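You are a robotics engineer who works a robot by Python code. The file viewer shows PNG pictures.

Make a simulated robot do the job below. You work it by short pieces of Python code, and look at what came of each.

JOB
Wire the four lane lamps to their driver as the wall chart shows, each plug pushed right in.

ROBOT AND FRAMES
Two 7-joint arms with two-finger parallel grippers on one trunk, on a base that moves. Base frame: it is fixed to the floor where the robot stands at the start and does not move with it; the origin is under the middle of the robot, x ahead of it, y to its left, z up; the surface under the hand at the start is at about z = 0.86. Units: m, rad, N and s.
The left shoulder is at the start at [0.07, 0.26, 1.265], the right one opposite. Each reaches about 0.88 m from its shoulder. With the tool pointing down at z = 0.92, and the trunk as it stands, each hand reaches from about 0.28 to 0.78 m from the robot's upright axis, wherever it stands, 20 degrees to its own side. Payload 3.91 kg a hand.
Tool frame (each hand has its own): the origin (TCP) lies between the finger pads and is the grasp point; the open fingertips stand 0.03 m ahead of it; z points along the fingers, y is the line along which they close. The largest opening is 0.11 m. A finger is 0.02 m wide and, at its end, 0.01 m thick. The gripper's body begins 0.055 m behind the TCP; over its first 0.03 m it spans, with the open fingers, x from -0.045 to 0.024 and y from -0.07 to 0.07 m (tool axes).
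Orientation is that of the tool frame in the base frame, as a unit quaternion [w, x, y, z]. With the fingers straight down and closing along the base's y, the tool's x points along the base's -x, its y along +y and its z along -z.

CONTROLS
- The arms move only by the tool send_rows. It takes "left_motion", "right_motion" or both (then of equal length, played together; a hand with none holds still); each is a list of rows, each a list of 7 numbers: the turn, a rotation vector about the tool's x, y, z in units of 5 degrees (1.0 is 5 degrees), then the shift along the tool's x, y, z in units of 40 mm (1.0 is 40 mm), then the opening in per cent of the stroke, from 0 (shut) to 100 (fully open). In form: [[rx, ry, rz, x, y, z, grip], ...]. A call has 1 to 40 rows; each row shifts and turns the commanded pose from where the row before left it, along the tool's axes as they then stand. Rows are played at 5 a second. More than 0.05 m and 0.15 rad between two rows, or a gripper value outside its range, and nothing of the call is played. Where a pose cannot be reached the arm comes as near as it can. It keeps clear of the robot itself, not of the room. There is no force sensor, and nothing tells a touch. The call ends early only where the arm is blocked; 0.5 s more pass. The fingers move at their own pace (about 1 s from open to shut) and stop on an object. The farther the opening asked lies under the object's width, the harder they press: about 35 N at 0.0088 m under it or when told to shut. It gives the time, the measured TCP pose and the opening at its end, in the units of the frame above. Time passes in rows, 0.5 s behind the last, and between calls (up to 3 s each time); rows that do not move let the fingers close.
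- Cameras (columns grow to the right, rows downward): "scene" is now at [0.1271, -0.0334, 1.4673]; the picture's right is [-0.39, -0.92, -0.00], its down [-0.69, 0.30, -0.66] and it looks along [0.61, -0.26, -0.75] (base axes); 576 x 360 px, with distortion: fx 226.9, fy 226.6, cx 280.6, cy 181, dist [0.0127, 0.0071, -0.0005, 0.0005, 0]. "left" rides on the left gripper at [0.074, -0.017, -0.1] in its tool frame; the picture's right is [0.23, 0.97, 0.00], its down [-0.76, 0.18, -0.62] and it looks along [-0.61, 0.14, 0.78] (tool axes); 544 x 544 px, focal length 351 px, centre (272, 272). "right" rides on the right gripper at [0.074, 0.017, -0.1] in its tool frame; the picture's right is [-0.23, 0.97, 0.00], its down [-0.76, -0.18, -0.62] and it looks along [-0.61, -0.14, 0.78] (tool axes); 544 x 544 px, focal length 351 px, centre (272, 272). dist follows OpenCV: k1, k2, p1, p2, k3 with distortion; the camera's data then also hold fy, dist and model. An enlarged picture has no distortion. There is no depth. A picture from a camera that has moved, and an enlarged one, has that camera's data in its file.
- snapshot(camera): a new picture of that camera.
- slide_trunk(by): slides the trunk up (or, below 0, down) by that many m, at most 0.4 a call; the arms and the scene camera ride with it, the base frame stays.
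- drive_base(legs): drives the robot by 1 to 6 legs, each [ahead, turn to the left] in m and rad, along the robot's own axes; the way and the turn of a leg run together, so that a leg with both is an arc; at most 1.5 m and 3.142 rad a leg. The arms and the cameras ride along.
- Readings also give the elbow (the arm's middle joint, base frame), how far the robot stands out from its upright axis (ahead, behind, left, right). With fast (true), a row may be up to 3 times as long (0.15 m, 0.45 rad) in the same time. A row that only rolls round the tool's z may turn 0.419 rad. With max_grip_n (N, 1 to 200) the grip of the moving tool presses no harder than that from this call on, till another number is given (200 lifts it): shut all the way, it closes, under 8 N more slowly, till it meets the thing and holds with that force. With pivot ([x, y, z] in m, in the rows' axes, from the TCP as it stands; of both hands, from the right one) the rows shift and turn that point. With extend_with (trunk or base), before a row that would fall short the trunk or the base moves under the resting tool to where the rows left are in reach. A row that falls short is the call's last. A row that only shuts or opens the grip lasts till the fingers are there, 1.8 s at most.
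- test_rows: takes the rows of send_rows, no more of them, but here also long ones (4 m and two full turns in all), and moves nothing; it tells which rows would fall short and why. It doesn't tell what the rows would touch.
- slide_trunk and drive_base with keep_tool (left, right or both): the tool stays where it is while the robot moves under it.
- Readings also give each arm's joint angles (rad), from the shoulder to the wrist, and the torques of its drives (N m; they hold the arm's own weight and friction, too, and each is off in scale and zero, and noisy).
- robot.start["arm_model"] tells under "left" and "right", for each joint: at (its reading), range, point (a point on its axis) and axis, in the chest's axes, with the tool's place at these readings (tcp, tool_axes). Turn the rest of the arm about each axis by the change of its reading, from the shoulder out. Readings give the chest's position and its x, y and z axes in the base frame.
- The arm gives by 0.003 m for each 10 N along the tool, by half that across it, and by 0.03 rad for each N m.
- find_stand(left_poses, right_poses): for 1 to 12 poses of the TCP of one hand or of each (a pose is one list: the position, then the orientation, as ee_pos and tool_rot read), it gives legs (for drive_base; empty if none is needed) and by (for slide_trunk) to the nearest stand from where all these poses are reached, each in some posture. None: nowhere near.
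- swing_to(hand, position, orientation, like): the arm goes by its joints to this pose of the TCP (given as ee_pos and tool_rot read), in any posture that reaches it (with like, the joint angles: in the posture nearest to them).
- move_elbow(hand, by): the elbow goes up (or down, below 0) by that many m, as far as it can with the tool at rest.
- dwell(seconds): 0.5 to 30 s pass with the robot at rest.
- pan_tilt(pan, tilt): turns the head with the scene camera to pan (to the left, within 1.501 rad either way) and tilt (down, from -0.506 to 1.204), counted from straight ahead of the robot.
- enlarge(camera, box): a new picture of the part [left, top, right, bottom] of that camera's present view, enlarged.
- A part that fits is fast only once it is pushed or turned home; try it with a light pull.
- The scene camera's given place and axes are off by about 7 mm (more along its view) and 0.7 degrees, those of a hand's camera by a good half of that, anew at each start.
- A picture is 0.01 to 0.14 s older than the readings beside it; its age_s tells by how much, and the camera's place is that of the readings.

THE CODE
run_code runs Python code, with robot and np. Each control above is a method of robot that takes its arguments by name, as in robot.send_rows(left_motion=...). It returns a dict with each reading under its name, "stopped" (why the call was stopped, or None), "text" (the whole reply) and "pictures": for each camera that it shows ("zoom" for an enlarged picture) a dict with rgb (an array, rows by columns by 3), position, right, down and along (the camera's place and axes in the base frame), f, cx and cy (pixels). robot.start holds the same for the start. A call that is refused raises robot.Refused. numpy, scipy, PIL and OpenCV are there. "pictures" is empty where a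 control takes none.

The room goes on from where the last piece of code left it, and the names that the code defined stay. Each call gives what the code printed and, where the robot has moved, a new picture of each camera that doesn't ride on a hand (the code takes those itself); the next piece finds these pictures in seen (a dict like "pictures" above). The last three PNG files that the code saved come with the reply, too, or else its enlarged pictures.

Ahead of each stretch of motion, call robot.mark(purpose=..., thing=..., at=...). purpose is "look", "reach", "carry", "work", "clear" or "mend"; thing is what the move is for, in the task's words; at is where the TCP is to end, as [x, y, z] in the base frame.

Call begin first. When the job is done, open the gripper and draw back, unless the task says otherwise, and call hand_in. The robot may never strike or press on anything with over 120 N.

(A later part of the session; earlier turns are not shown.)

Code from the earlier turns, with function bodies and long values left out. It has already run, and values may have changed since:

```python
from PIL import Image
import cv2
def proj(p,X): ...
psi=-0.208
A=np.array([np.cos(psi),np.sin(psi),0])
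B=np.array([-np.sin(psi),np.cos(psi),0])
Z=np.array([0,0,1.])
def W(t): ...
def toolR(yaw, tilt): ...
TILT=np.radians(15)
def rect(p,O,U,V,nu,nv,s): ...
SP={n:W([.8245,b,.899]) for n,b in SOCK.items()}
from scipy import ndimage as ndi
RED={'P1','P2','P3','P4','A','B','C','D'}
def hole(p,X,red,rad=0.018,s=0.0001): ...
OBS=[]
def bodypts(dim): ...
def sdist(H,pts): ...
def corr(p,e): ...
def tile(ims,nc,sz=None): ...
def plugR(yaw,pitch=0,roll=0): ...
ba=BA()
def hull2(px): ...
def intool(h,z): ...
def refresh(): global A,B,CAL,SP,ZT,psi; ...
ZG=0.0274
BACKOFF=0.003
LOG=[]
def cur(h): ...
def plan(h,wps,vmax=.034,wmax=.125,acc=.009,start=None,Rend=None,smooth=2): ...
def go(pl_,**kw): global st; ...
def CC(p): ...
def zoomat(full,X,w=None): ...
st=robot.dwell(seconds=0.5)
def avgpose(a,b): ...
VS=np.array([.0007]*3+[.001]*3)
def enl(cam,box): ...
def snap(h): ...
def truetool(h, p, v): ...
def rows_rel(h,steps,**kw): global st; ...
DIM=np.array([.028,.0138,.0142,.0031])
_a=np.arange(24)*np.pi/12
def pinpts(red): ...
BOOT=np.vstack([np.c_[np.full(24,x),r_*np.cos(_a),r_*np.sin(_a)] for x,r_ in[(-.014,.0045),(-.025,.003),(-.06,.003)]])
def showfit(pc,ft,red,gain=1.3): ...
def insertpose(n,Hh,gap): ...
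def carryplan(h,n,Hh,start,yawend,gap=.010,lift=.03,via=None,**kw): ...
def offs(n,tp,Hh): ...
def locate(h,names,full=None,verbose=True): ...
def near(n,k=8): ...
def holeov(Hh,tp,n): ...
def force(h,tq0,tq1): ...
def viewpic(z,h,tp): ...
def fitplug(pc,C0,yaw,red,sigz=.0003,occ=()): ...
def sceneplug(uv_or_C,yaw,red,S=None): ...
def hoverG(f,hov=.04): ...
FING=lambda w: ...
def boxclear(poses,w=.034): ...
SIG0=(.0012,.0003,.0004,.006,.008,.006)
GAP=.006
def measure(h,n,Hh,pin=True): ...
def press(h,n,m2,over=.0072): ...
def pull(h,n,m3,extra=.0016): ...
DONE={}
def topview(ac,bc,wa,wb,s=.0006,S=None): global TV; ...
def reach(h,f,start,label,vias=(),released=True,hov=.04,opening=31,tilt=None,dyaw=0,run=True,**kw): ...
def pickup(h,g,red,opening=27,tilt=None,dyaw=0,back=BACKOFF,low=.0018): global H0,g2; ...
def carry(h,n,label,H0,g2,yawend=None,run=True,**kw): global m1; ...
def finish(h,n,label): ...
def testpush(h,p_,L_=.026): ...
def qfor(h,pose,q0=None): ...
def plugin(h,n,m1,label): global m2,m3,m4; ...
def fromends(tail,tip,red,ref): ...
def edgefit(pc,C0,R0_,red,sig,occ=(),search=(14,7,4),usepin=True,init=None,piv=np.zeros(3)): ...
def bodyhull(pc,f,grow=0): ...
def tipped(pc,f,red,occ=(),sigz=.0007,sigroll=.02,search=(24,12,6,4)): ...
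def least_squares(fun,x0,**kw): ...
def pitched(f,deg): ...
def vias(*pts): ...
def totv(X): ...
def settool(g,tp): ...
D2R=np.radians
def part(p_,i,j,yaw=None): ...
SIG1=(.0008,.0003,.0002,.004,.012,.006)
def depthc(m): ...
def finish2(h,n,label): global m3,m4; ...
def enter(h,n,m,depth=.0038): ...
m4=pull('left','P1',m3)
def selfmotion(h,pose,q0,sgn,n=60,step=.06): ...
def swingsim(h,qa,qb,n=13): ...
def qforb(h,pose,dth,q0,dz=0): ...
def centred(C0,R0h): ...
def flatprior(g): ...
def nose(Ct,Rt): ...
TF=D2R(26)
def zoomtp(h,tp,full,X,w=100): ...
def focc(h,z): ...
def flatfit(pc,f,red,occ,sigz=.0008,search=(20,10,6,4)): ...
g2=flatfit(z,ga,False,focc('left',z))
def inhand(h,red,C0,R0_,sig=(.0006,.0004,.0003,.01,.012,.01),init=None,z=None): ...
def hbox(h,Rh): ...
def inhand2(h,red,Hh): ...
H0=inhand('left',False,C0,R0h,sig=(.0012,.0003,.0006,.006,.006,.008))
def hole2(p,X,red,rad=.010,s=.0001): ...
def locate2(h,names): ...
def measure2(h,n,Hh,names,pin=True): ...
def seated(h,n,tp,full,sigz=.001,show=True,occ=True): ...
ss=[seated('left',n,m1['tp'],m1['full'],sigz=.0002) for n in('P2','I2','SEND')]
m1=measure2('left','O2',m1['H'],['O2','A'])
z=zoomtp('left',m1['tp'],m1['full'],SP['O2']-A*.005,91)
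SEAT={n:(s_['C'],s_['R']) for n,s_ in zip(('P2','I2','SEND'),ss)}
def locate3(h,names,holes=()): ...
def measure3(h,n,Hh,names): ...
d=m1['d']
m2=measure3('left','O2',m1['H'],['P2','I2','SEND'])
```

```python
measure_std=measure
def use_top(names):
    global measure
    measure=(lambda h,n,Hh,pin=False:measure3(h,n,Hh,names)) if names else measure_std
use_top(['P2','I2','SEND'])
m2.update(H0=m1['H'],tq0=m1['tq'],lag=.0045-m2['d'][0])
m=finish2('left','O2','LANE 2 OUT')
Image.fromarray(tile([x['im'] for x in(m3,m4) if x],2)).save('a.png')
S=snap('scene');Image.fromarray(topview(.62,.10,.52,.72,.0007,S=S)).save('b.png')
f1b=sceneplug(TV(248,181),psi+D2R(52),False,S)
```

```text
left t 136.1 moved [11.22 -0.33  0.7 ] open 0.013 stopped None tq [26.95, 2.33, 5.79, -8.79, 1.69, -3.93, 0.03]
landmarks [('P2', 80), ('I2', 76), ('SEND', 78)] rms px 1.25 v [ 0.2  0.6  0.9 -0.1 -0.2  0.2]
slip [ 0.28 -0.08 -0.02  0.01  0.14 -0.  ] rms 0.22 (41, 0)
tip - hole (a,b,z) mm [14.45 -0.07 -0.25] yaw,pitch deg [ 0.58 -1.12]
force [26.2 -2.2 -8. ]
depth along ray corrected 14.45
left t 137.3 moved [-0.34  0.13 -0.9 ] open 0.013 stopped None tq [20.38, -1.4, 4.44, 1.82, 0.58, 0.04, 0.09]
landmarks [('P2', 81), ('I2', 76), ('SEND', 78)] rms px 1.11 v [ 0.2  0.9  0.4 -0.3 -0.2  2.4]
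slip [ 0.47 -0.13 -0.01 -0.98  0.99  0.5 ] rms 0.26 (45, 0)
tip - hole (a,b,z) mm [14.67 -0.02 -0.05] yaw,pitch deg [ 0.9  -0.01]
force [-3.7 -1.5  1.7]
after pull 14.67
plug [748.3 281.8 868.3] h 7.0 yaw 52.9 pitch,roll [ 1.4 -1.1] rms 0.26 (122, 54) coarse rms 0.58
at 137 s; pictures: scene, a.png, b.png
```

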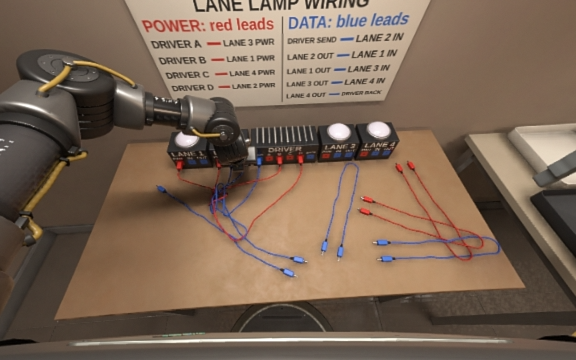

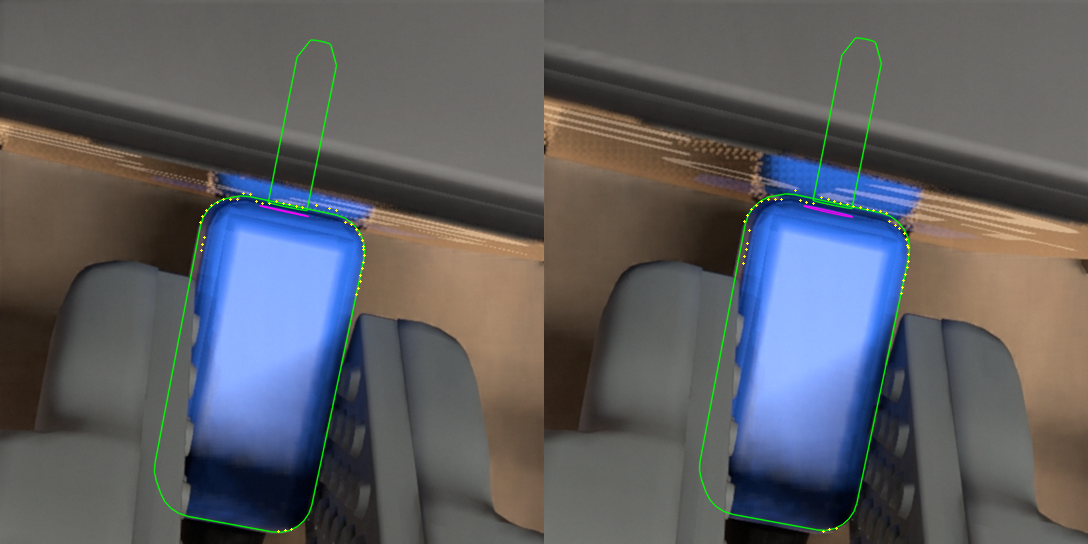

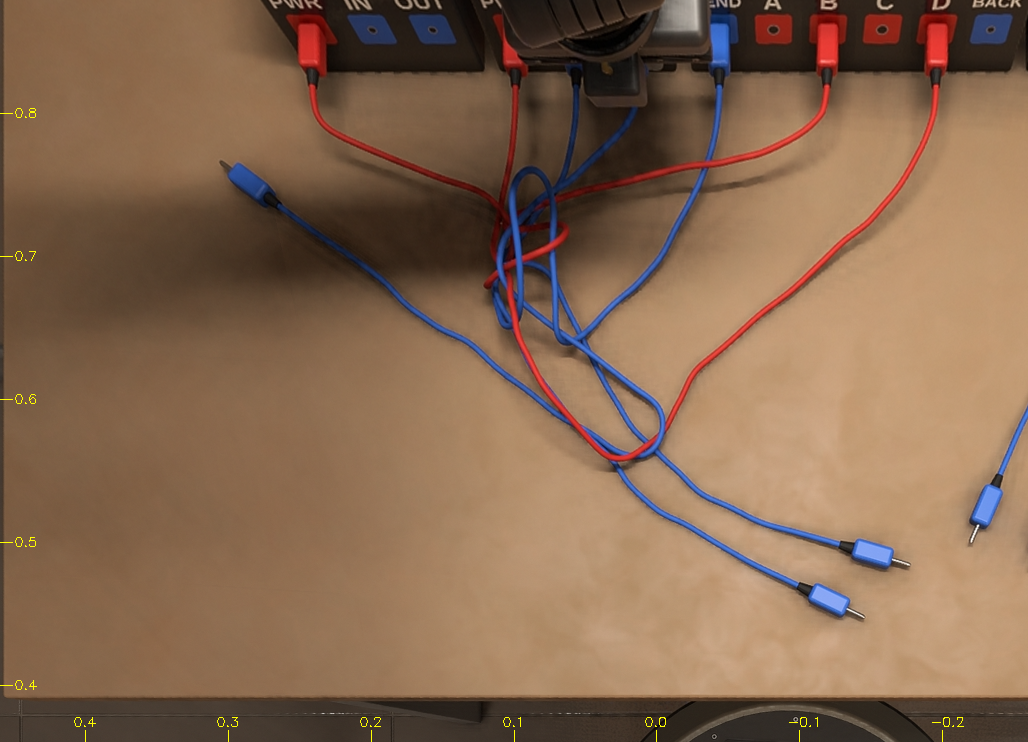

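```python
p_=reach('left',f1b,m4['start'],'blue lead, plug for LANE 1 IN',vias=[(.775,.03,.10,.03),(.75,.19,.10,.6)],opening=28,tilt=-TF,dyaw=-np.pi,hov=.04)
def handfit(h,f,red,w=110,sigz=.0008,holes=True,op=None,verbose=True):
    tp,full,obs=locate(h,list(SP) if holes else [],verbose=verbose)
    z=zoomtp(h,tp,full,f['C']+f['R'][:,0]*.005,w)
    g=fitplug(z,f['C'],f['yaw'],red,sigz=sigz if len(obs)<2 else .0005,occ=focc(h,z))
    g['full']=full;settool(g,tp);return g
g=handfit('left',f1b,False,holes=False)
Image.fromarray(tile([g['full']['rgb'],g['im']],2,(544,544))).save('a.png')
```

```text
16 rows; every row is in reach
box clearance 11.0
left t 141.1 err mm [ 2.79 -0.49  0.31] mrad [-0.2 -4.   4.7] open 0.0308 q [1.496, 0.63, -2.126, 1.752, -1.234, -0.552, 0.579]
holes [] res None v [0. 0. 0. 0. 0. 0.]
plug [749.5 282.7 868.6] h 7.2 yaw 53.1 pitch,roll [0.8 1.4] rms 0.07 (121, 91) coarse rms 0.1
in tool [ 2.6 -2.1 68.5] nose 24.6
at 141 s; pictures: scene, a.png
```

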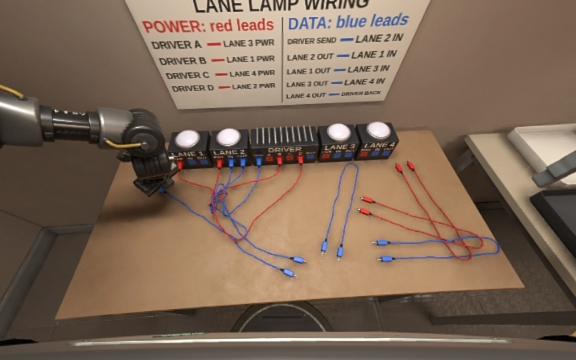

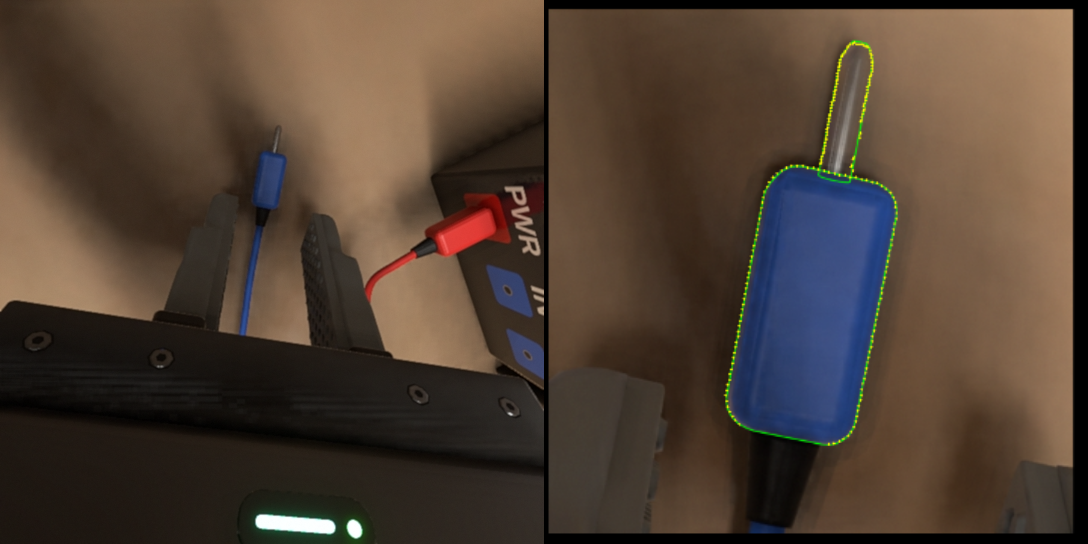

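```python
def pickup(h,g,red,opening=27,tilt=None,dyaw=0,back=BACKOFF,low=.0018,sig=None):
    global g2,H0
    tl=TILT if tilt is None else tilt;yw=g['yaw']+dyaw
    G=np.r_[(g['C']-back*g['R'][:,0])[:2],g['C'][2]-.0071+low+.01*abs(np.sin(tl))+(.03-ZG)*np.cos(tl)]
    start=(g['tp'][0],avgpose(g['tp'],(g['tp'][0],LOG[-1][2]))[1])
    p_=plan(h,[(G-toolR(yw,tl)[:,2]*.02,yw,tl,opening,.014),(G,yw,tl,opening,.01)],start=start,acc=.006)
    c=boxclear(p_['poses'],opening*.0011).min();print('box clearance',c)
    if c<1: print('TOO CLOSE');return None
    go(p_);g2=handfit(h,g,red)
    ch=(min((g2['tp'][0]+g2['tp'][1]@[s,0,.03])[2] for s in(-.01,.01))-(g2['C'][2]-.0071))*1e3;print('corner over table',round(ch,1))
    if abs(g2['Ct'][1])>.004 or ch>4 or not 3<nose(g2['Ct'],g2['Rt'])<11: print('CHECK GRASP');return None
    rows_rel(h,[([0,0,0],0)])
    H0=inhand(h,red,*flatprior(g2),sig=sig or SIG0);return H0
g=handfit('left',f1b,False)
H0=pickup('left',g,False,28,tilt=-TF,dyaw=-np.pi,back=.0035,low=.0014,sig=(.0012,.0003,.0003,.006,.005,.008))
Image.fromarray(tile([g2['full']['rgb'],H0['im']],2)).save('a.png')
```

```text
holes ['I1', 'O1'] res 0.7 v [-0.3  1.   0.5  0.  -0.4  0.5]
plug [748.7 281.8 868.4] h 7.0 yaw 53.1 pitch,roll [0.8 1.4] rms 0.08 (121, 92) coarse rms 0.13
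in tool [ 2.6 -2.1 68.4] nose 24.6
box clearance 37.5
left t 142.8 err mm [1.51 1.31 1.56] mrad [-0.4 -3.9  2.8] open 0.0308 q [1.426, 0.637, -2.136, 1.637, -1.127, -0.569, 0.464]
holes [] res None v [0. 0. 0. 0. 0. 0.]
plug [749.3 282.5 869.3] h 8.0 yaw 53.0 pitch,roll [-0.   1.1] rms 0.06 (121, 94) coarse rms 0.15
in tool [ 1.9  0.8 29.3] nose 6.4
corner over table 1.3
left t 143.6 moved [ 0.22 -0.06 -0.1 ] open 0.0128 stopped None tq [17.72, 1.93, 2.96, 0.76, -0.31, -0.42, 0.18]
in hand: C [ 1.77 -0.37 29.32] tip [26.98 -0.46 41.51] d [-0.16  0.37 -0.05  3.53  0.96  3.11] sd [0.04 0.07 0.28 5.61 4.68 3.35] rms 0.07 (39, 95)
at 144 s; pictures: scene, a.png
```

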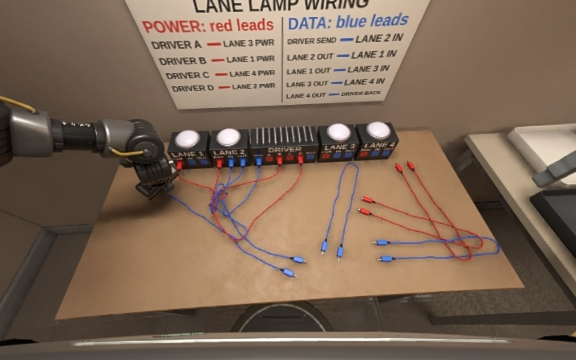

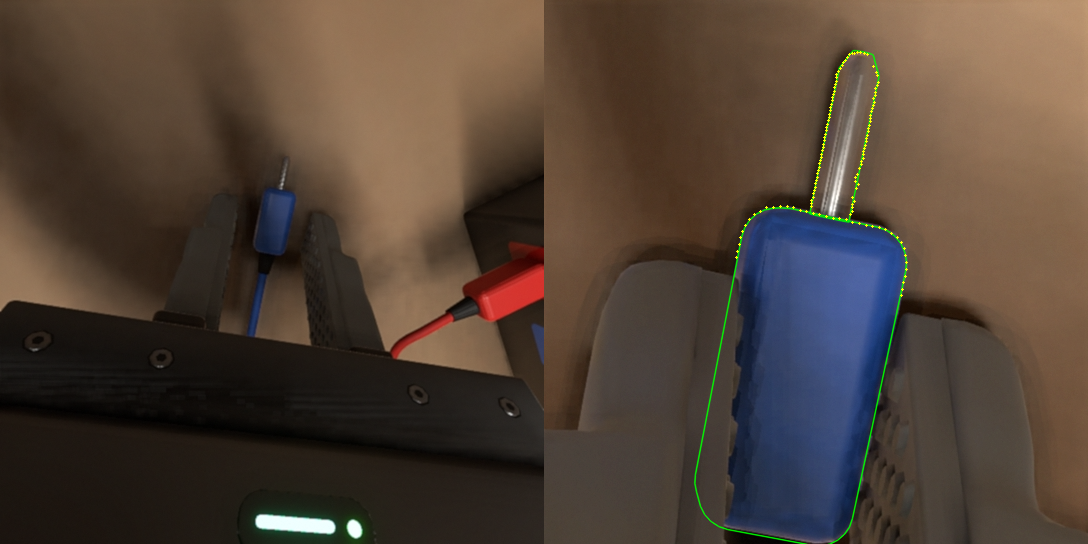

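```python
v=vias((.738,.262,.065,.25),(.752,.198,.075,.92))
s0=(g2['tp'][0]-[0,0,g2['C'][2]-ZT-.0071],g2['tp'][1])
p_=carryplan('left','I1',H0,s0,psi-np.pi,gap=GAP,via=v,vmax=.022);print(len(p_['rows']),boxclear(p_['poses'],.014).min())
if testpush('left',p_):
    robot.mark(purpose='carry',thing='blue plug to LANE 1 IN',at=p_['poses'][-1][0].tolist())
    go(p_)
    m1=measure2('left','I1',H0,['I1','O1'])
    s1=seated('left','P1',m1['tp'],m1['full'],sigz=.0002);SEAT['P1']=(s1['C'],s1['R'])
    mchk=measure3('left','I1',m1['H'],['P1','P2'])
    Image.fromarray(tile([m1['full']['rgb'],m1['im'],s1['im']],3)).save('a.png')
```

```text
15 26.3
with push: every row is in reach
left t 147.0 err mm [ 1.3   0.13 -0.74] mrad [5.7 3.3 1.8] open 0.0128 q [1.497, 0.679, -2.14, 1.738, -0.733, -0.55, -0.571]
res [] v [0. 0. 0. 0. 0. 0.]
in hand: C [ 1.69 -0.26 29.3 ] tip [26.87 -0.48 41.55] d [-0.08 -0.12 -0.03  0.89  2.07  5.05] sd [0.04 0.07 0.1  2.95 2.92 3.33] rms 0.09 (39, 104)
tip - hole (a,b,z) mm [-5.18  0.32 -0.59] yaw,pitch deg [0.56 0.03]
P1 gap,b,z mm [-1.98  0.64  0.04] sd [0.08 0.04 0.2 ] rot deg [ 0.9 -0.   0.4] rms 0.02 (72, 0)
landmarks [('P1', 69), ('P2', 76)] rms px 1.29 v [-0.3  0.7 -1.3 -0.8 -0.1 13.5]
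slip [ 0.03 -0.15 -0.04 -1.77  1.11 -0.39] rms 0.22 (40, 0)
tip - hole (a,b,z) mm [-5.7  -0.19  0.77] yaw,pitch deg [-0.22  0.03]
at 147 s; pictures: scene, a.png
```

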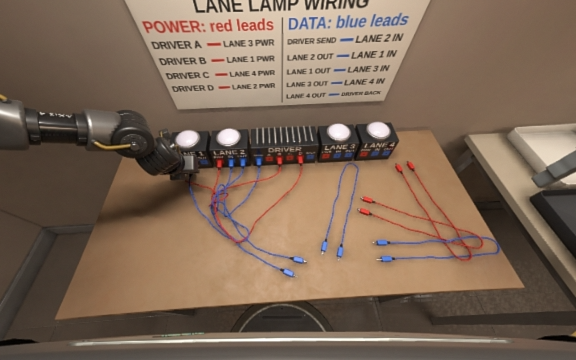

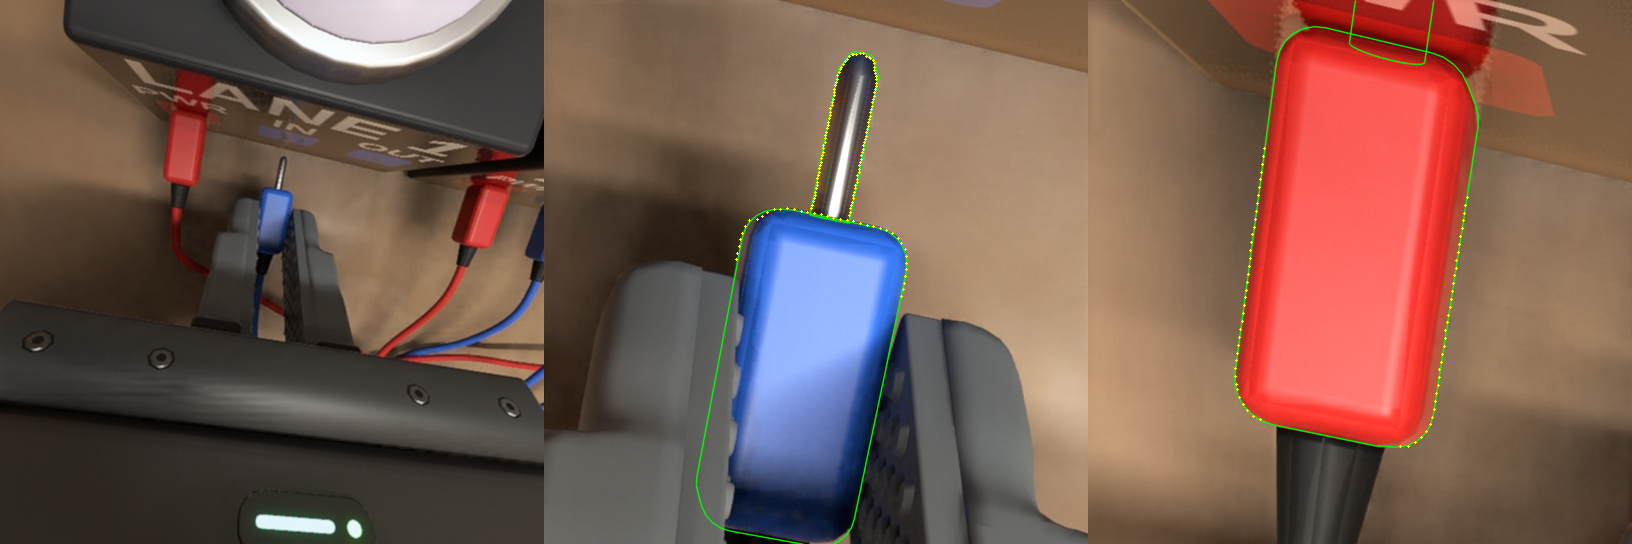

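```python
hole2.__defaults__=(.02,.0001)
m1=measure2('left','I1',H0,['I1','O1'])
s1=seated('left','P1',m1['tp'],m1['full'],sigz=.0002);SEAT['P1']=(s1['C'],s1['R']);s2=seated('left','P2',m1['tp'],m1['full'],sigz=.0002)
mchk=measure3('left','I1',m1['H'],['P1','P2'])
z=zoomtp('left',m1['tp'],m1['full'],(SP['I1']+SP['O1'])/2,160);im=z['rgb'].copy()
for n in('I1','O1'): cv2.polylines(im,[np.round((proj(z,SP[n]+.005*(np.cos(_a)[:,None]*B+np.sin(_a)[:,None]*Z))-.5)*16).astype(np.int32)],True,(255,0,255),1,cv2.LINE_AA,4)
Image.fromarray(im).resize((900,900)).save('a.png')
```

```text
I1 [ -2.22 -11.96] 0.26
O1 [ -5.4  -11.98] 0.28
res [-0.1  0.1  0.2  0.1] v [ 0.5  2.   0.3 -0.6  0.2  0.2]
in hand: C [ 1.69 -0.27 29.3 ] tip [26.87 -0.48 41.55] d [-0.08 -0.1  -0.03  0.86  2.05  4.3 ] sd [0.04 0.07 0.1  2.95 2.92 3.33] rms 0.09 (39, 104)
tip - hole (a,b,z) mm [-7.13 -0.67 -0.36] yaw,pitch deg [0.51 0.  ]
P1 gap,b,z mm [-0.03 -0.29 -0.02] sd [0.09 0.04 0.2 ] rot deg [0.7 0.  0.5] rms 0.02 (79, 0)
P2 gap,b,z mm [-0.01  0.06 -0.03] sd [0.06 0.13 0.18] rot deg [-0.1 -0.3 -0.3] rms 0.03 (85, 0)
landmarks [('P1', 70), ('P2', 76)] rms px 0.48 v [ 0.6  2.1 -0.  -0.4  0.3 -0.1]
slip [ 0.03 -0.17 -0.04 -1.77  1.12 -0.27] rms 0.22 (40, 0)
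tip - hole (a,b,z) mm [-7.06 -0.89 -0.12] yaw,pitch deg [ 0.51 -0.05]
at 147 s; pictures: a.png
```

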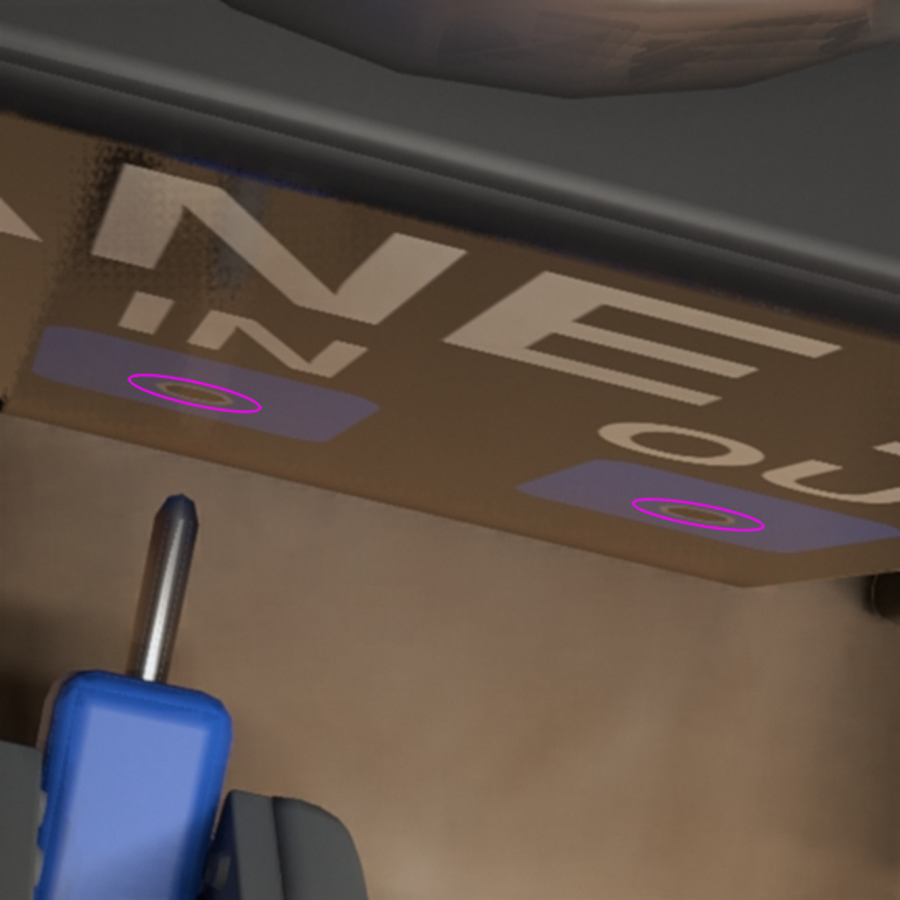

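```python
use_top(['P1','P2']);m1['d'][2]=-.00022
m=finish('left','I1','LANE 1 IN');use_top(None)
S=snap('scene');Image.fromarray(topview(.62,-.02,.52,.72,.0007,S=S)).save('b.png')
```

```text
left t 148.4 moved [ 9.53 -0.08  1.1 ] open 0.0128 stopped None tq [17.84, 0.98, 4.41, -0.21, 0.59, -0.54, 0.03]
landmarks [('P1', 73), ('P2', 77)] rms px 0.68 v [ 0.1  1.6 -0.5 -0.7  0.1  0.8]
slip [ 0.07 -0.15 -0.03 -1.24  0.29 -0.5 ] rms 0.23 (39, 0)
tip - hole (a,b,z) mm [ 3.31 -0.11  0.66] yaw,pitch deg [0.49 0.01]
force [ 4.5 -0.4 -3.8]
left t 150.1 moved [ 9.73 -1.47  0.1 ] open 0.0128 stopped None tq [23.79, 0.39, 6.73, -6.68, 2.16, -2.89, 0.11]
landmarks [('P1', 78), ('P2', 83)] rms px 1.07 v [-0.8  0.1 -1.  -0.3  0.1 -0.6]
slip [ 0.23 -0.08  0.   -0.06  0.34  0.05] rms 0.15 (35, 0)
tip - hole (a,b,z) mm [14.48  0.12  0.68] yaw,pitch deg [ 0.4  -0.77]
force [23.2  1.2 -8.3]
depth along ray corrected 14.49
left t 151.2 moved [-0.41  0.01 -0.5 ] open 0.0128 stopped None tq [16.49, 2.53, 3.78, 2.21, 0.18, 0.07, 0.0]
landmarks [('P1', 76), ('P2', 81)] rms px 1.09 v [-0.5  0.7 -1.1 -0.7  0.1  0.5]
slip [ 0.46 -0.11 -0.02 -0.95  1.06  0.53] rms 0.24 (39, 0)
tip - hole (a,b,z) mm [14.65  0.18  0.78] yaw,pitch deg [0.65 0.12]
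force [-3.   0.1  0.5]
after pull 14.67
at 151 s; pictures: scene, a.png, b.png
```

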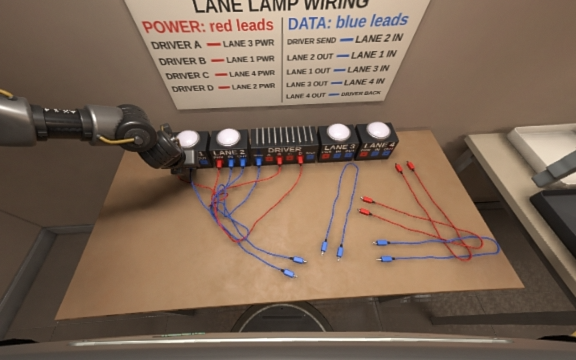

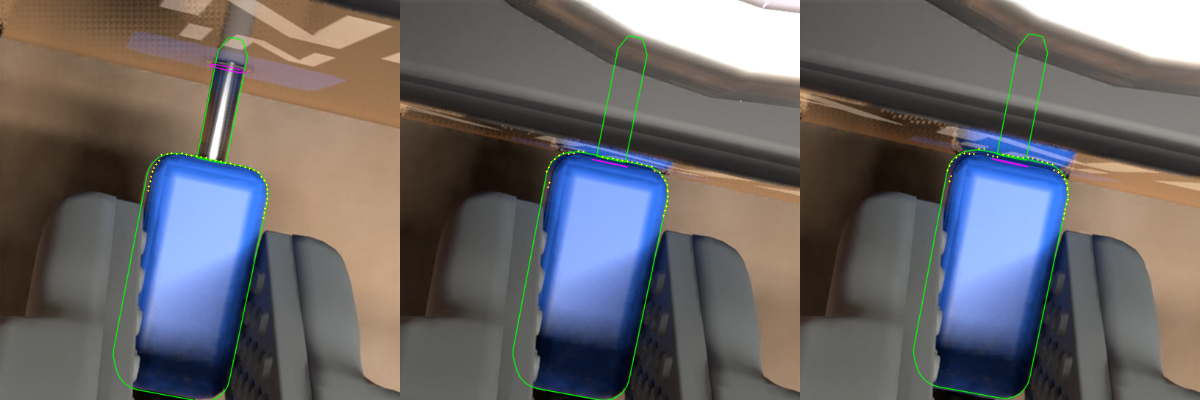

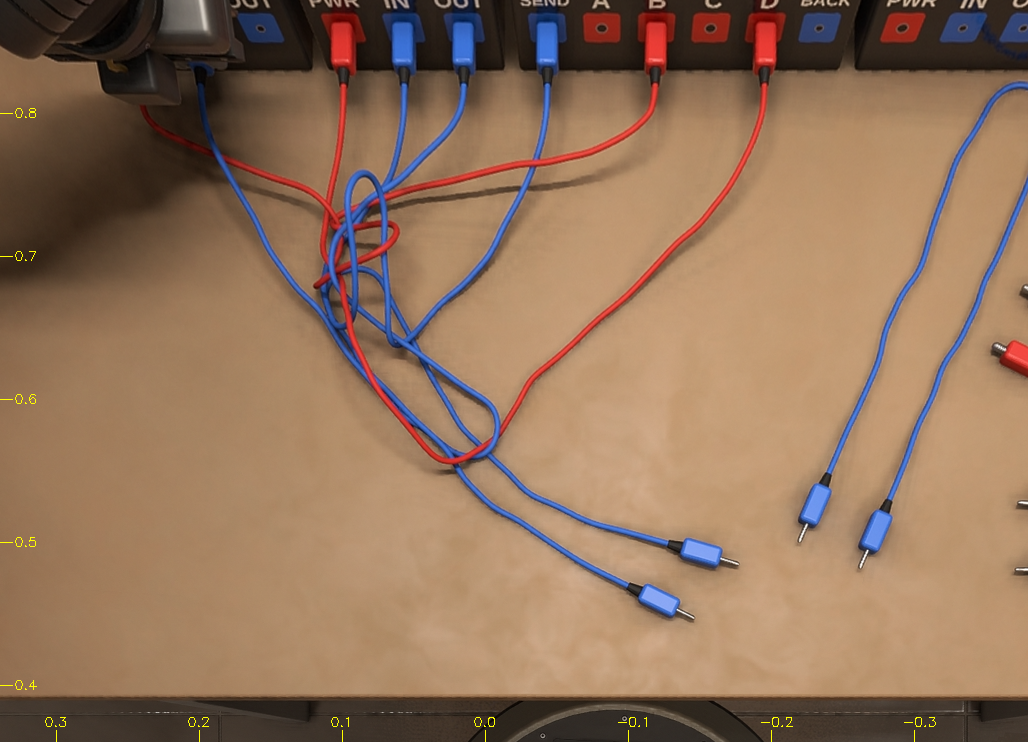

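```python
f3b=sceneplug(TV(659,600),psi+D2R(-117),False,S);f3a=sceneplug(TV(701,553),psi+D2R(-103),False,S)
p_=reach('left',f3b,m4['start'],'blue lead, plug for LANE 1 OUT',vias=[(.755,.185,.11,.08),(.62,.10,.13,.45),(.495,-.075,.085,.93)],opening=26,hov=.04)
g=handfit('left',f3b,False,holes=False)
Image.fromarray(tile([g['full']['rgb'],g['im']],2,(544,544))).save('a.png')
print(g['R'].T@(f3a['C']-g['C']))
```

```text
plug [ 458.7 -121.5  868.3] h 6.9 yaw -116.3 pitch,roll [-0.3  1.9] rms 0.51 (123, 81) coarse rms 0.43
plug [ 491.9 -150.7  868.4] h 7.1 yaw -104.3 pitch,roll [ 0.  -0.1] rms 0.69 (122, 79) coarse rms 0.43
22 rows; every row is in reach
box clearance 10.0
left t 156.3 err mm [0.43 0.68 0.72] mrad [ 0.9 -2.8  2.7] open 0.0286 q [1.346, 0.047, -1.984, 2.15, -1.042, -0.435, 1.569]
holes [] res None v [0. 0. 0. 0. 0. 0.]
plug [ 458.5 -121.2  868.3] h 7.0 yaw -116.2 pitch,roll [0.3 0.1] rms 0.16 (116, 44) coarse rms 0.47
in tool [-2.7 -1.  69.3] nose 17.5
[0.0118 0.0429 0.0001]
at 156 s; pictures: scene, a.png
```

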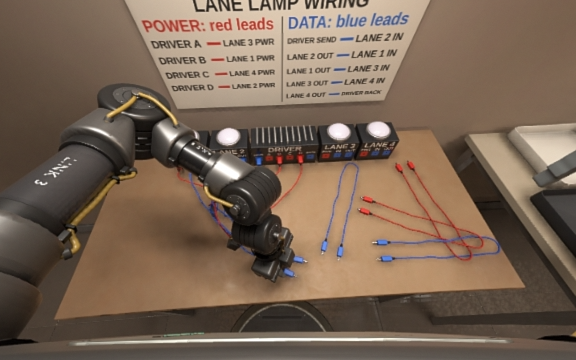

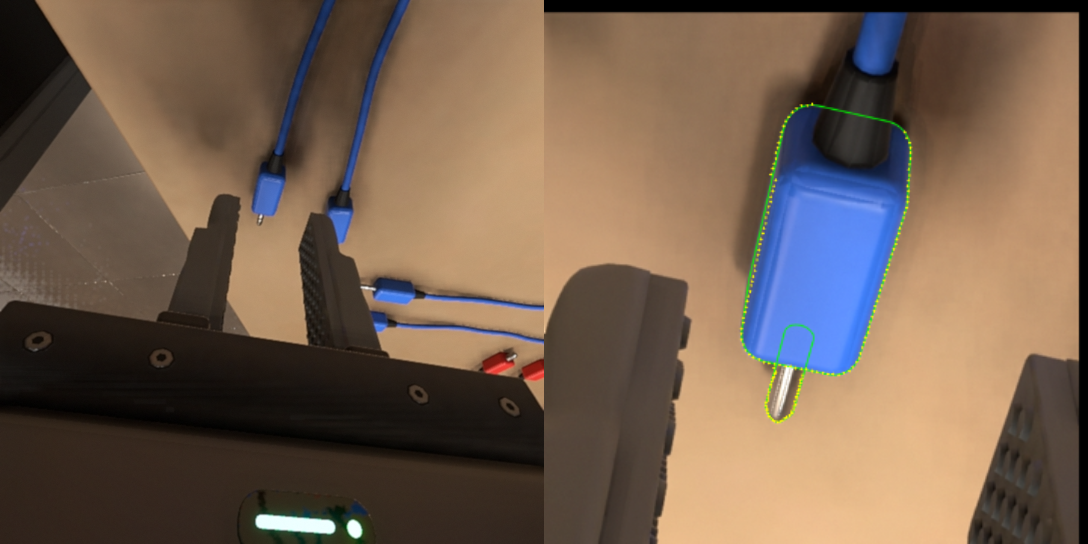

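```python
H0=pickup('left',g,False,26)
Image.fromarray(tile([g2['full']['rgb'],H0['im']],2)).save('a.png')
v=vias((.468,-.095,.06,.1),(.53,.05,.115,.45),(.645,.155,.13,.8),(.745,.152,.09,1.0))
s0=(g2['tp'][0]-[0,0,g2['C'][2]-ZT-.0071],g2['tp'][1])
p_=carryplan('left','O1',H0,s0,psi,gap=GAP,via=v,vmax=.023);print(len(p_['rows']),boxclear(p_['poses'],.014).min());ok=testpush('left',p_)
```

```text
box clearance 283.8
left t 157.9 err mm [ 0.59 -0.66 -0.48] mrad [ 0.9 -2.9 -1.1] open 0.0286 q [1.251, 0.035, -2.021, 2.042, -1.002, -0.483, 1.473]
holes [] res None v [0. 0. 0. 0. 0. 0.]
plug [ 459.2 -120.3  868.8] h 7.4 yaw -116.1 pitch,roll [ 0.5 -0.3] rms 0.06 (111, 32) coarse rms 0.67
in tool [-2.  -0.9 27.9] nose 5.7
corner over table 1.9
left t 158.7 moved [1.3  0.59 0.5 ] open 0.0128 stopped None tq [13.63, -2.16, 3.88, 5.02, 0.43, 0.13, 0.05]
in hand: C [-2.97 -0.22 28.13] tip [-29.94  -0.41  35.66] d [ 1.04 -0.22  0.03 -0.01  5.88 -6.65] sd [0.32 0.09 0.29 5.8  5.78 3.62] rms 0.05 (28, 16)
30 26.1
with push: every row is in reach
at 159 s; pictures: scene, a.png
```

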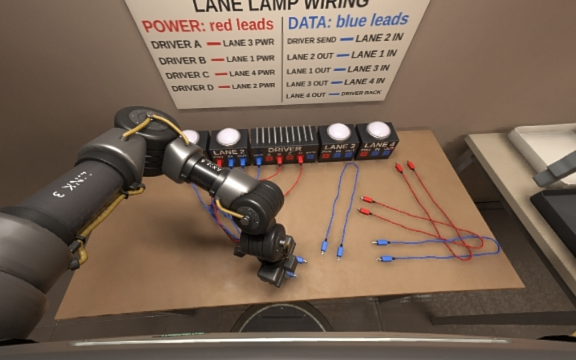

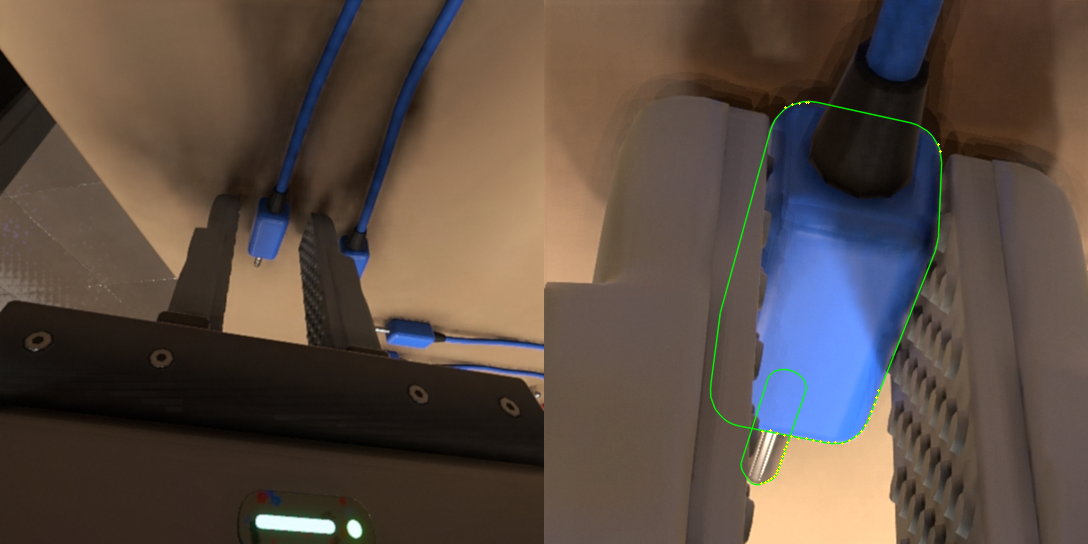

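```python
def sqedges(pc,n,half,off,occ=(),sr=.002):
    """edge points of a socket's coloured square: (side, pixel)"""
    f=cv2.GaussianBlur(pc['rgb'].astype(np.float32),(0,0),1.0);ch=((f[...,0]-f[...,1]) if n in RED else (f[...,2]-f[...,0]))/(f.max(2)+25)
    O=SP[n]+A*off;out=[];t=np.linspace(-sr,sr,81)
    for k,(N,U) in enumerate(((B,Z),(-B,Z),(Z,B),(-Z,B))):
        for s in np.linspace(-.008,.008,9):
            px=proj(pc,O+N*half+U*s+t[:,None]*N)
            if px.min()<3 or px.max()>540 or any((sdist(Oc,px[[0,40,80]])<2).any() for Oc in occ): continue
            q=(px-.5).astype(np.float32);pr_=cv2.remap(ch,q[None,:,0],q[None,:,1],cv2.INTER_LINEAR)[0];g=-np.gradient(ndi.gaussian_filter1d(pr_,1.5));i=g.argmax()
            if i<4 or i>76 or pr_[max(i-10,0)]-pr_[min(i+10,80)]<.15: continue
            w=np.clip(g[i-4:i+5]-g[i]*.5,0,None);tt_=(t[i-4:i+5]*w).sum()/w.sum();out.append((k,tt_,proj(pc,O+N*(half+tt_)+U*s)))
    return out
for view,cam,p,n,uv in OBS:
    if view in('L6','L2') and n in('C','B','I2','P2','O1'):
        pc=corr(p,ba.x['left']+ba.x['v'+view]);e=sqedges(pc,n,.012,.0004)
        print(view,n,[ (k,round(float(np.median([t for kk,t,_ in e if kk==k]))*1e3,2)) for k in range(4) if any(kk==k for kk,_,_ in e)])
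```

```text
L2 O1 [(0, 0.08), (1, 0.36), (2, 0.29), (3, 0.45)]
L2 P2 [(1, 0.4), (2, 0.35), (3, 0.51)]
L2 I2 [(0, 0.19), (1, 0.39), (2, 0.31), (3, 0.46)]
L2 B [(0, 0.4), (1, 0.56), (2, 0.45), (3, 0.6)]
L6 C [(0, 0.11), (1, 0.26), (2, 0.09), (3, 0.32)]
L6 B [(0, 0.09), (1, 0.28), (2, 0.09), (3, 0.32)]
L6 I2 [(0, 0.12), (1, 0.25), (2, 0.09), (3, 0.29)]
L6 P2 [(0, 0.18), (1, 0.3), (2, 0.13), (3, 0.33)]
at 159 s; pictures: none, as the robot has not moved
```

```python
def handocc(h,z):
    pc=corr(intool(h,z),CAL[h]);w=st[h+'_opening'];o=[]
    for s in(-1,1):
        o.append(hull2(proj(pc,np.array([[x,s*y,zz] for x in(-.0115,.0115) for y in(w/2-.001,w/2+.013) for zz in(-.04,.031)]))))
        o.append(hull2(proj(pc,np.array([[x,s*y,zz] for x in(-.013,.013) for y in(w/2-.001,w/2+.019) for zz in(-.045,.004)]))))
    o.append(hull2(proj(pc,np.array([[x,y,-.053] for x in(-.02,.026) for y in(-.07,.07)]))))
    return o
def locate4(h,names,Hh=None,verbose=True):
    full=snap(h);v=np.zeros(6);zs=[];bp=bodypts(DIM+.002)
    for n in names:
        u,vv=proj(CC(full),SP[n])
        if (SP[n]-full['position'])@full['along']>.05 and 0<u<544 and 0<vv<380: zs.append((n,zoomat(full,SP[n],100)))
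    for sr in(.0035,.0015):
        obs=[];hob=[]
        for n,z in zs:
            pc=corr(z,CAL[h]+v);occ=handocc(h,z)+[hull2(proj(pc,np.vstack([bp,BOOT[:48]])@plugR(psi).T+SP[m]-A*.0136)) for m in DONE if np.linalg.norm(SP[m]-SP[n])<.1]
            if Hh is not None: occ.append(hull2(proj(corr(intool(h,z),CAL[h]),np.vstack([bp,pinpts(True),pinpts(False)])@Hh['R'].T+Hh['C'])))
            e=sqedges(pc,n,.0122,.00025,occ,sr)
            if len(e): obs.append((n,z,np.array([k for k,_,_ in e]),np.array([px for _,_,px in e])))
            if n not in DONE:
                r_=hole(pc,SP[n],n in RED,.006)
                if r_ is not None and ((46<r_[2]<54) if n in RED else (24<r_[2]<32)): hob.append((n,z,r_[0]))
        NN=np.array([B,-B,Z,-Z])
        def rf(y):
            out=[]
            for n,z,ks,px in obs:
                pc=corr(z,CAL[h]+y*VS);O=SP[n]+A*.00025
                d=pc['along']+((px[:,:1]-pc['cx'])*pc['right']+(px[:,1:]-pc['cy'])*pc['down'])/pc['f'];X=pc['position']+d*(((O-pc['position'])@A)/(d@A))[:,None]
                out.append((np.sum((X-O)*NN[ks],1)-.0122)/.0002)
            out+=[(proj(corr(z,CAL[h]+y*VS),SP[n])-uv)/.7 for n,z,uv in hob]
            return np.concatenate(out+[y*.7])
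        o=least_squares(rf,v/VS,loss='soft_l1',f_scale=1.);v=o.x*VS
    if verbose: print('squares',[(n,len(ks)) for n,_,ks,_ in obs],'holes',[n for n,_,_ in hob],'med',np.round(np.median(np.abs(o.fun[:-6]))*.2,2),'v',np.round(v*1e3,1))
    return truetool(h,full,v),full,obs
def measure_std(h,n,Hh,pin=True):
    red=n in RED
    tp,full,obs=locate4(h,[n]+near(n,6),Hh)
    Hn=inhand(h,red,Hh['C'],Hh['R'],sig=SIG1) if pin else inhand2(h,red,Hh)
    d=offs(n,tp,Hn);return dict(tp=tp,full=full,H=Hn,d=d,im=holeov(Hn,tp,n),nobs=len(obs),tq=np.array(st[h+'_joint torques']))
use_top(None);DONE['SEND']=np.array([.014,0,0])
robot.mark(purpose='carry',thing='blue plug to LANE 1 OUT',at=p_['poses'][-1][0].tolist())
go(p_);print(st['left_joint torques'])
m1=measure('left','O1',H0);Image.fromarray(tile([m1['full']['rgb'],m1['im']],2)).save('a.png')
Image.fromarray(topview(.62,.02,.52,.72,.0007)).save('b.png')
```

```text
left t 165.1 err mm [-0.45  0.34  0.98] mrad [-1.1 -6.1  3.3] open 0.0128 q [1.492, 0.562, -2.04, 1.607, -0.932, -0.332, 2.635]
[18.48, 1.73, 3.91, 0.28, 0.35, -0.24, 0.08]
squares [('O1', 1), ('P2', 24), ('P1', 24), ('I2', 24)] holes [] med 0.02 v [ 0.8 -0.2 -0.4 -0.1  0.3  0.9]
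in hand: C [-3.09 -0.29 28.13] tip [-30.    -0.56  35.85] d [ 0.12 -0.07  0.04 -1.09  7.34 -3.06] sd [0.21 0.08 0.18 3.95 6.27 3.65] rms 0.11 (28, 16)
tip - hole (a,b,z) mm [-6.23  0.95  1.51] yaw,pitch deg [-0.68 -0.06]
at 165 s; pictures: scene, a.png, b.png
```

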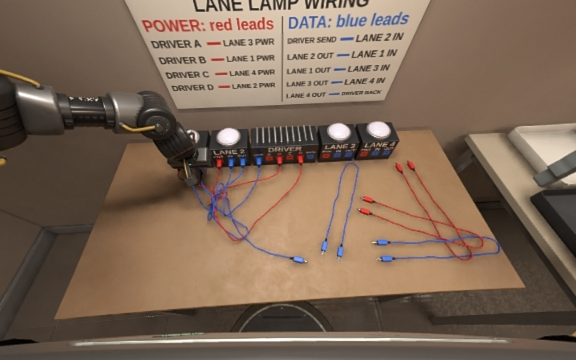

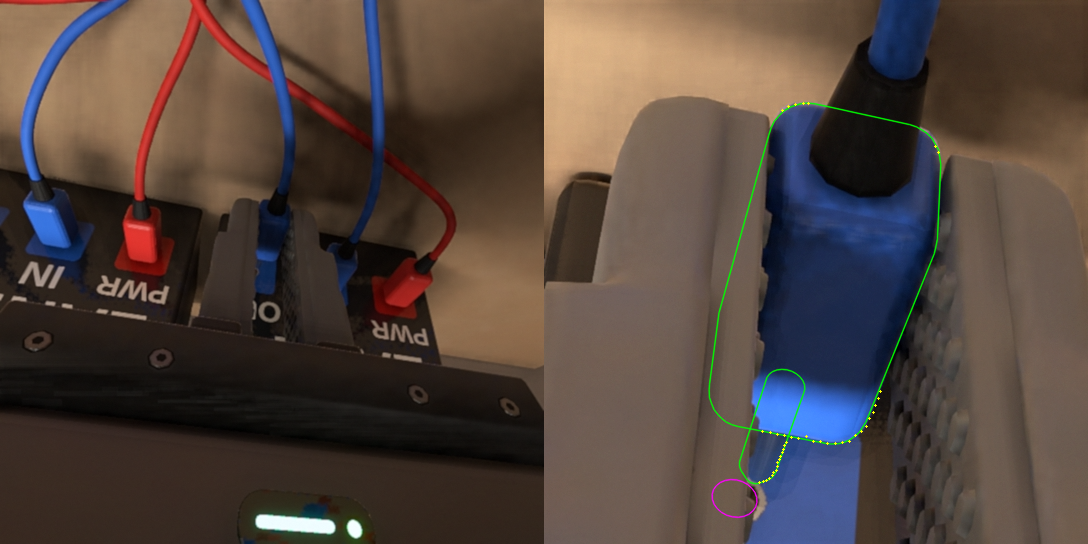

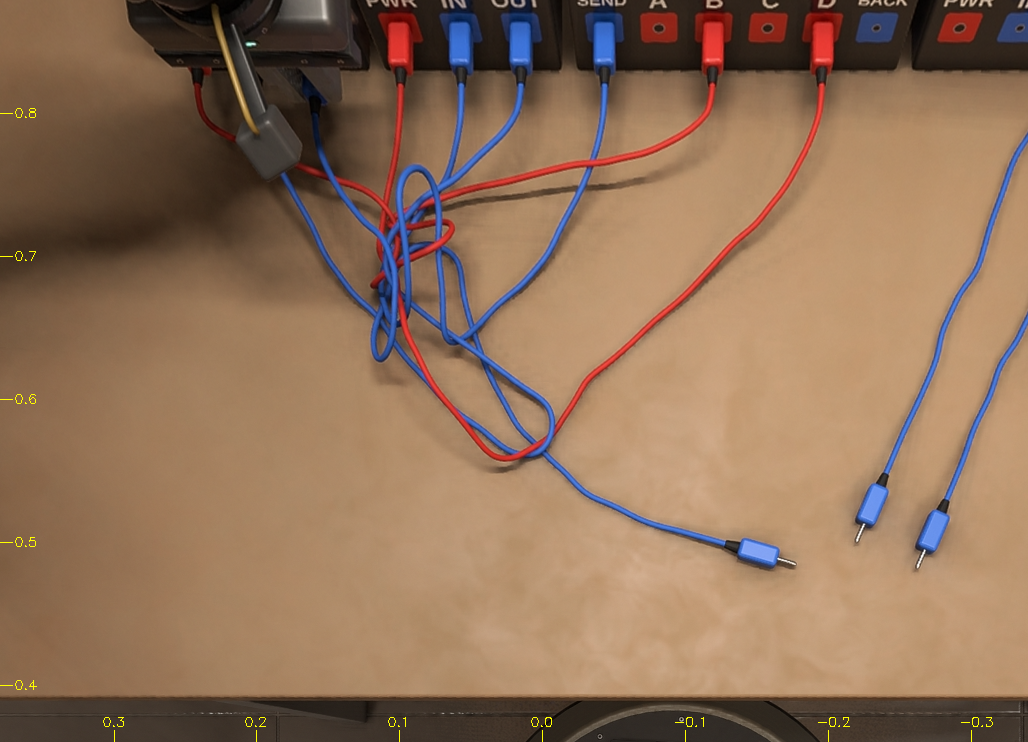

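```python
m=finish('left','O1','LANE 1 OUT')
S=snap('scene');Image.fromarray(topview(.62,-.30,.52,.9,.0008,S=S)).save('b.png')
```

```text
left t 166.6 moved [10.96 -1.92 -1.8 ] open 0.0128 stopped None tq [20.84, 0.97, 4.46, -1.08, 0.46, -0.77, 0.03]
squares [('O1', 3), ('P2', 24), ('P1', 24), ('I2', 23)] holes [] med 0.02 v [ 0.6 -0.4 -0.8  0.1 -0.1  0.8]
slip [ 0.03 -0.03  0.02 -0.19 -0.42  1.4 ] rms 0.07 (28, 0)
tip - hole (a,b,z) mm [ 3.36 -0.17  0.12] yaw,pitch deg [-0.61 -0.34]
force [3.  0.5 1.4]
left t 168.6 moved [10.24  1.4  -0.3 ] open 0.0128 stopped None tq [26.34, 2.67, 6.14, -8.28, 2.18, -3.86, 0.02]
squares [('O1', 3), ('I1', 5), ('P2', 25), ('P1', 24), ('I2', 24)] holes [] med 0.03 v [ 0.3  0.6 -0.4  0.1 -0.7 -0.3]
slip [-0.02  0.08  0.1  -0.58 -1.61  2.71] rms 0.12 (27, 0)
tip - hole (a,b,z) mm [14.12 -0.12  0.17] yaw,pitch deg [-0.71 -0.96]
force [23.4  3.6 -3.9]
depth along ray corrected 14.33
left t 169.5 moved [-1.2   0.35  0.3 ] open 0.0128 stopped None tq [18.34, 1.91, 4.01, 1.5, 0.13, 0.2, 0.1]
squares [('O1', 3), ('I1', 5), ('P2', 24), ('P1', 24), ('I2', 24)] holes [] med 0.02 v [-0.   0.4 -0.5  0.  -0.4  1. ]
slip [-0.03  0.09  0.1  -0.53 -1.61  2.8 ] rms 0.14 (24, 0)
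tip - hole (a,b,z) mm [14.12 -0.1   0.3 ] yaw,pitch deg [-0.47  0.04]
force [-3.6 -0.2  2.7]
after pull 14.49
at 170 s; pictures: scene, a.png, b.png
```

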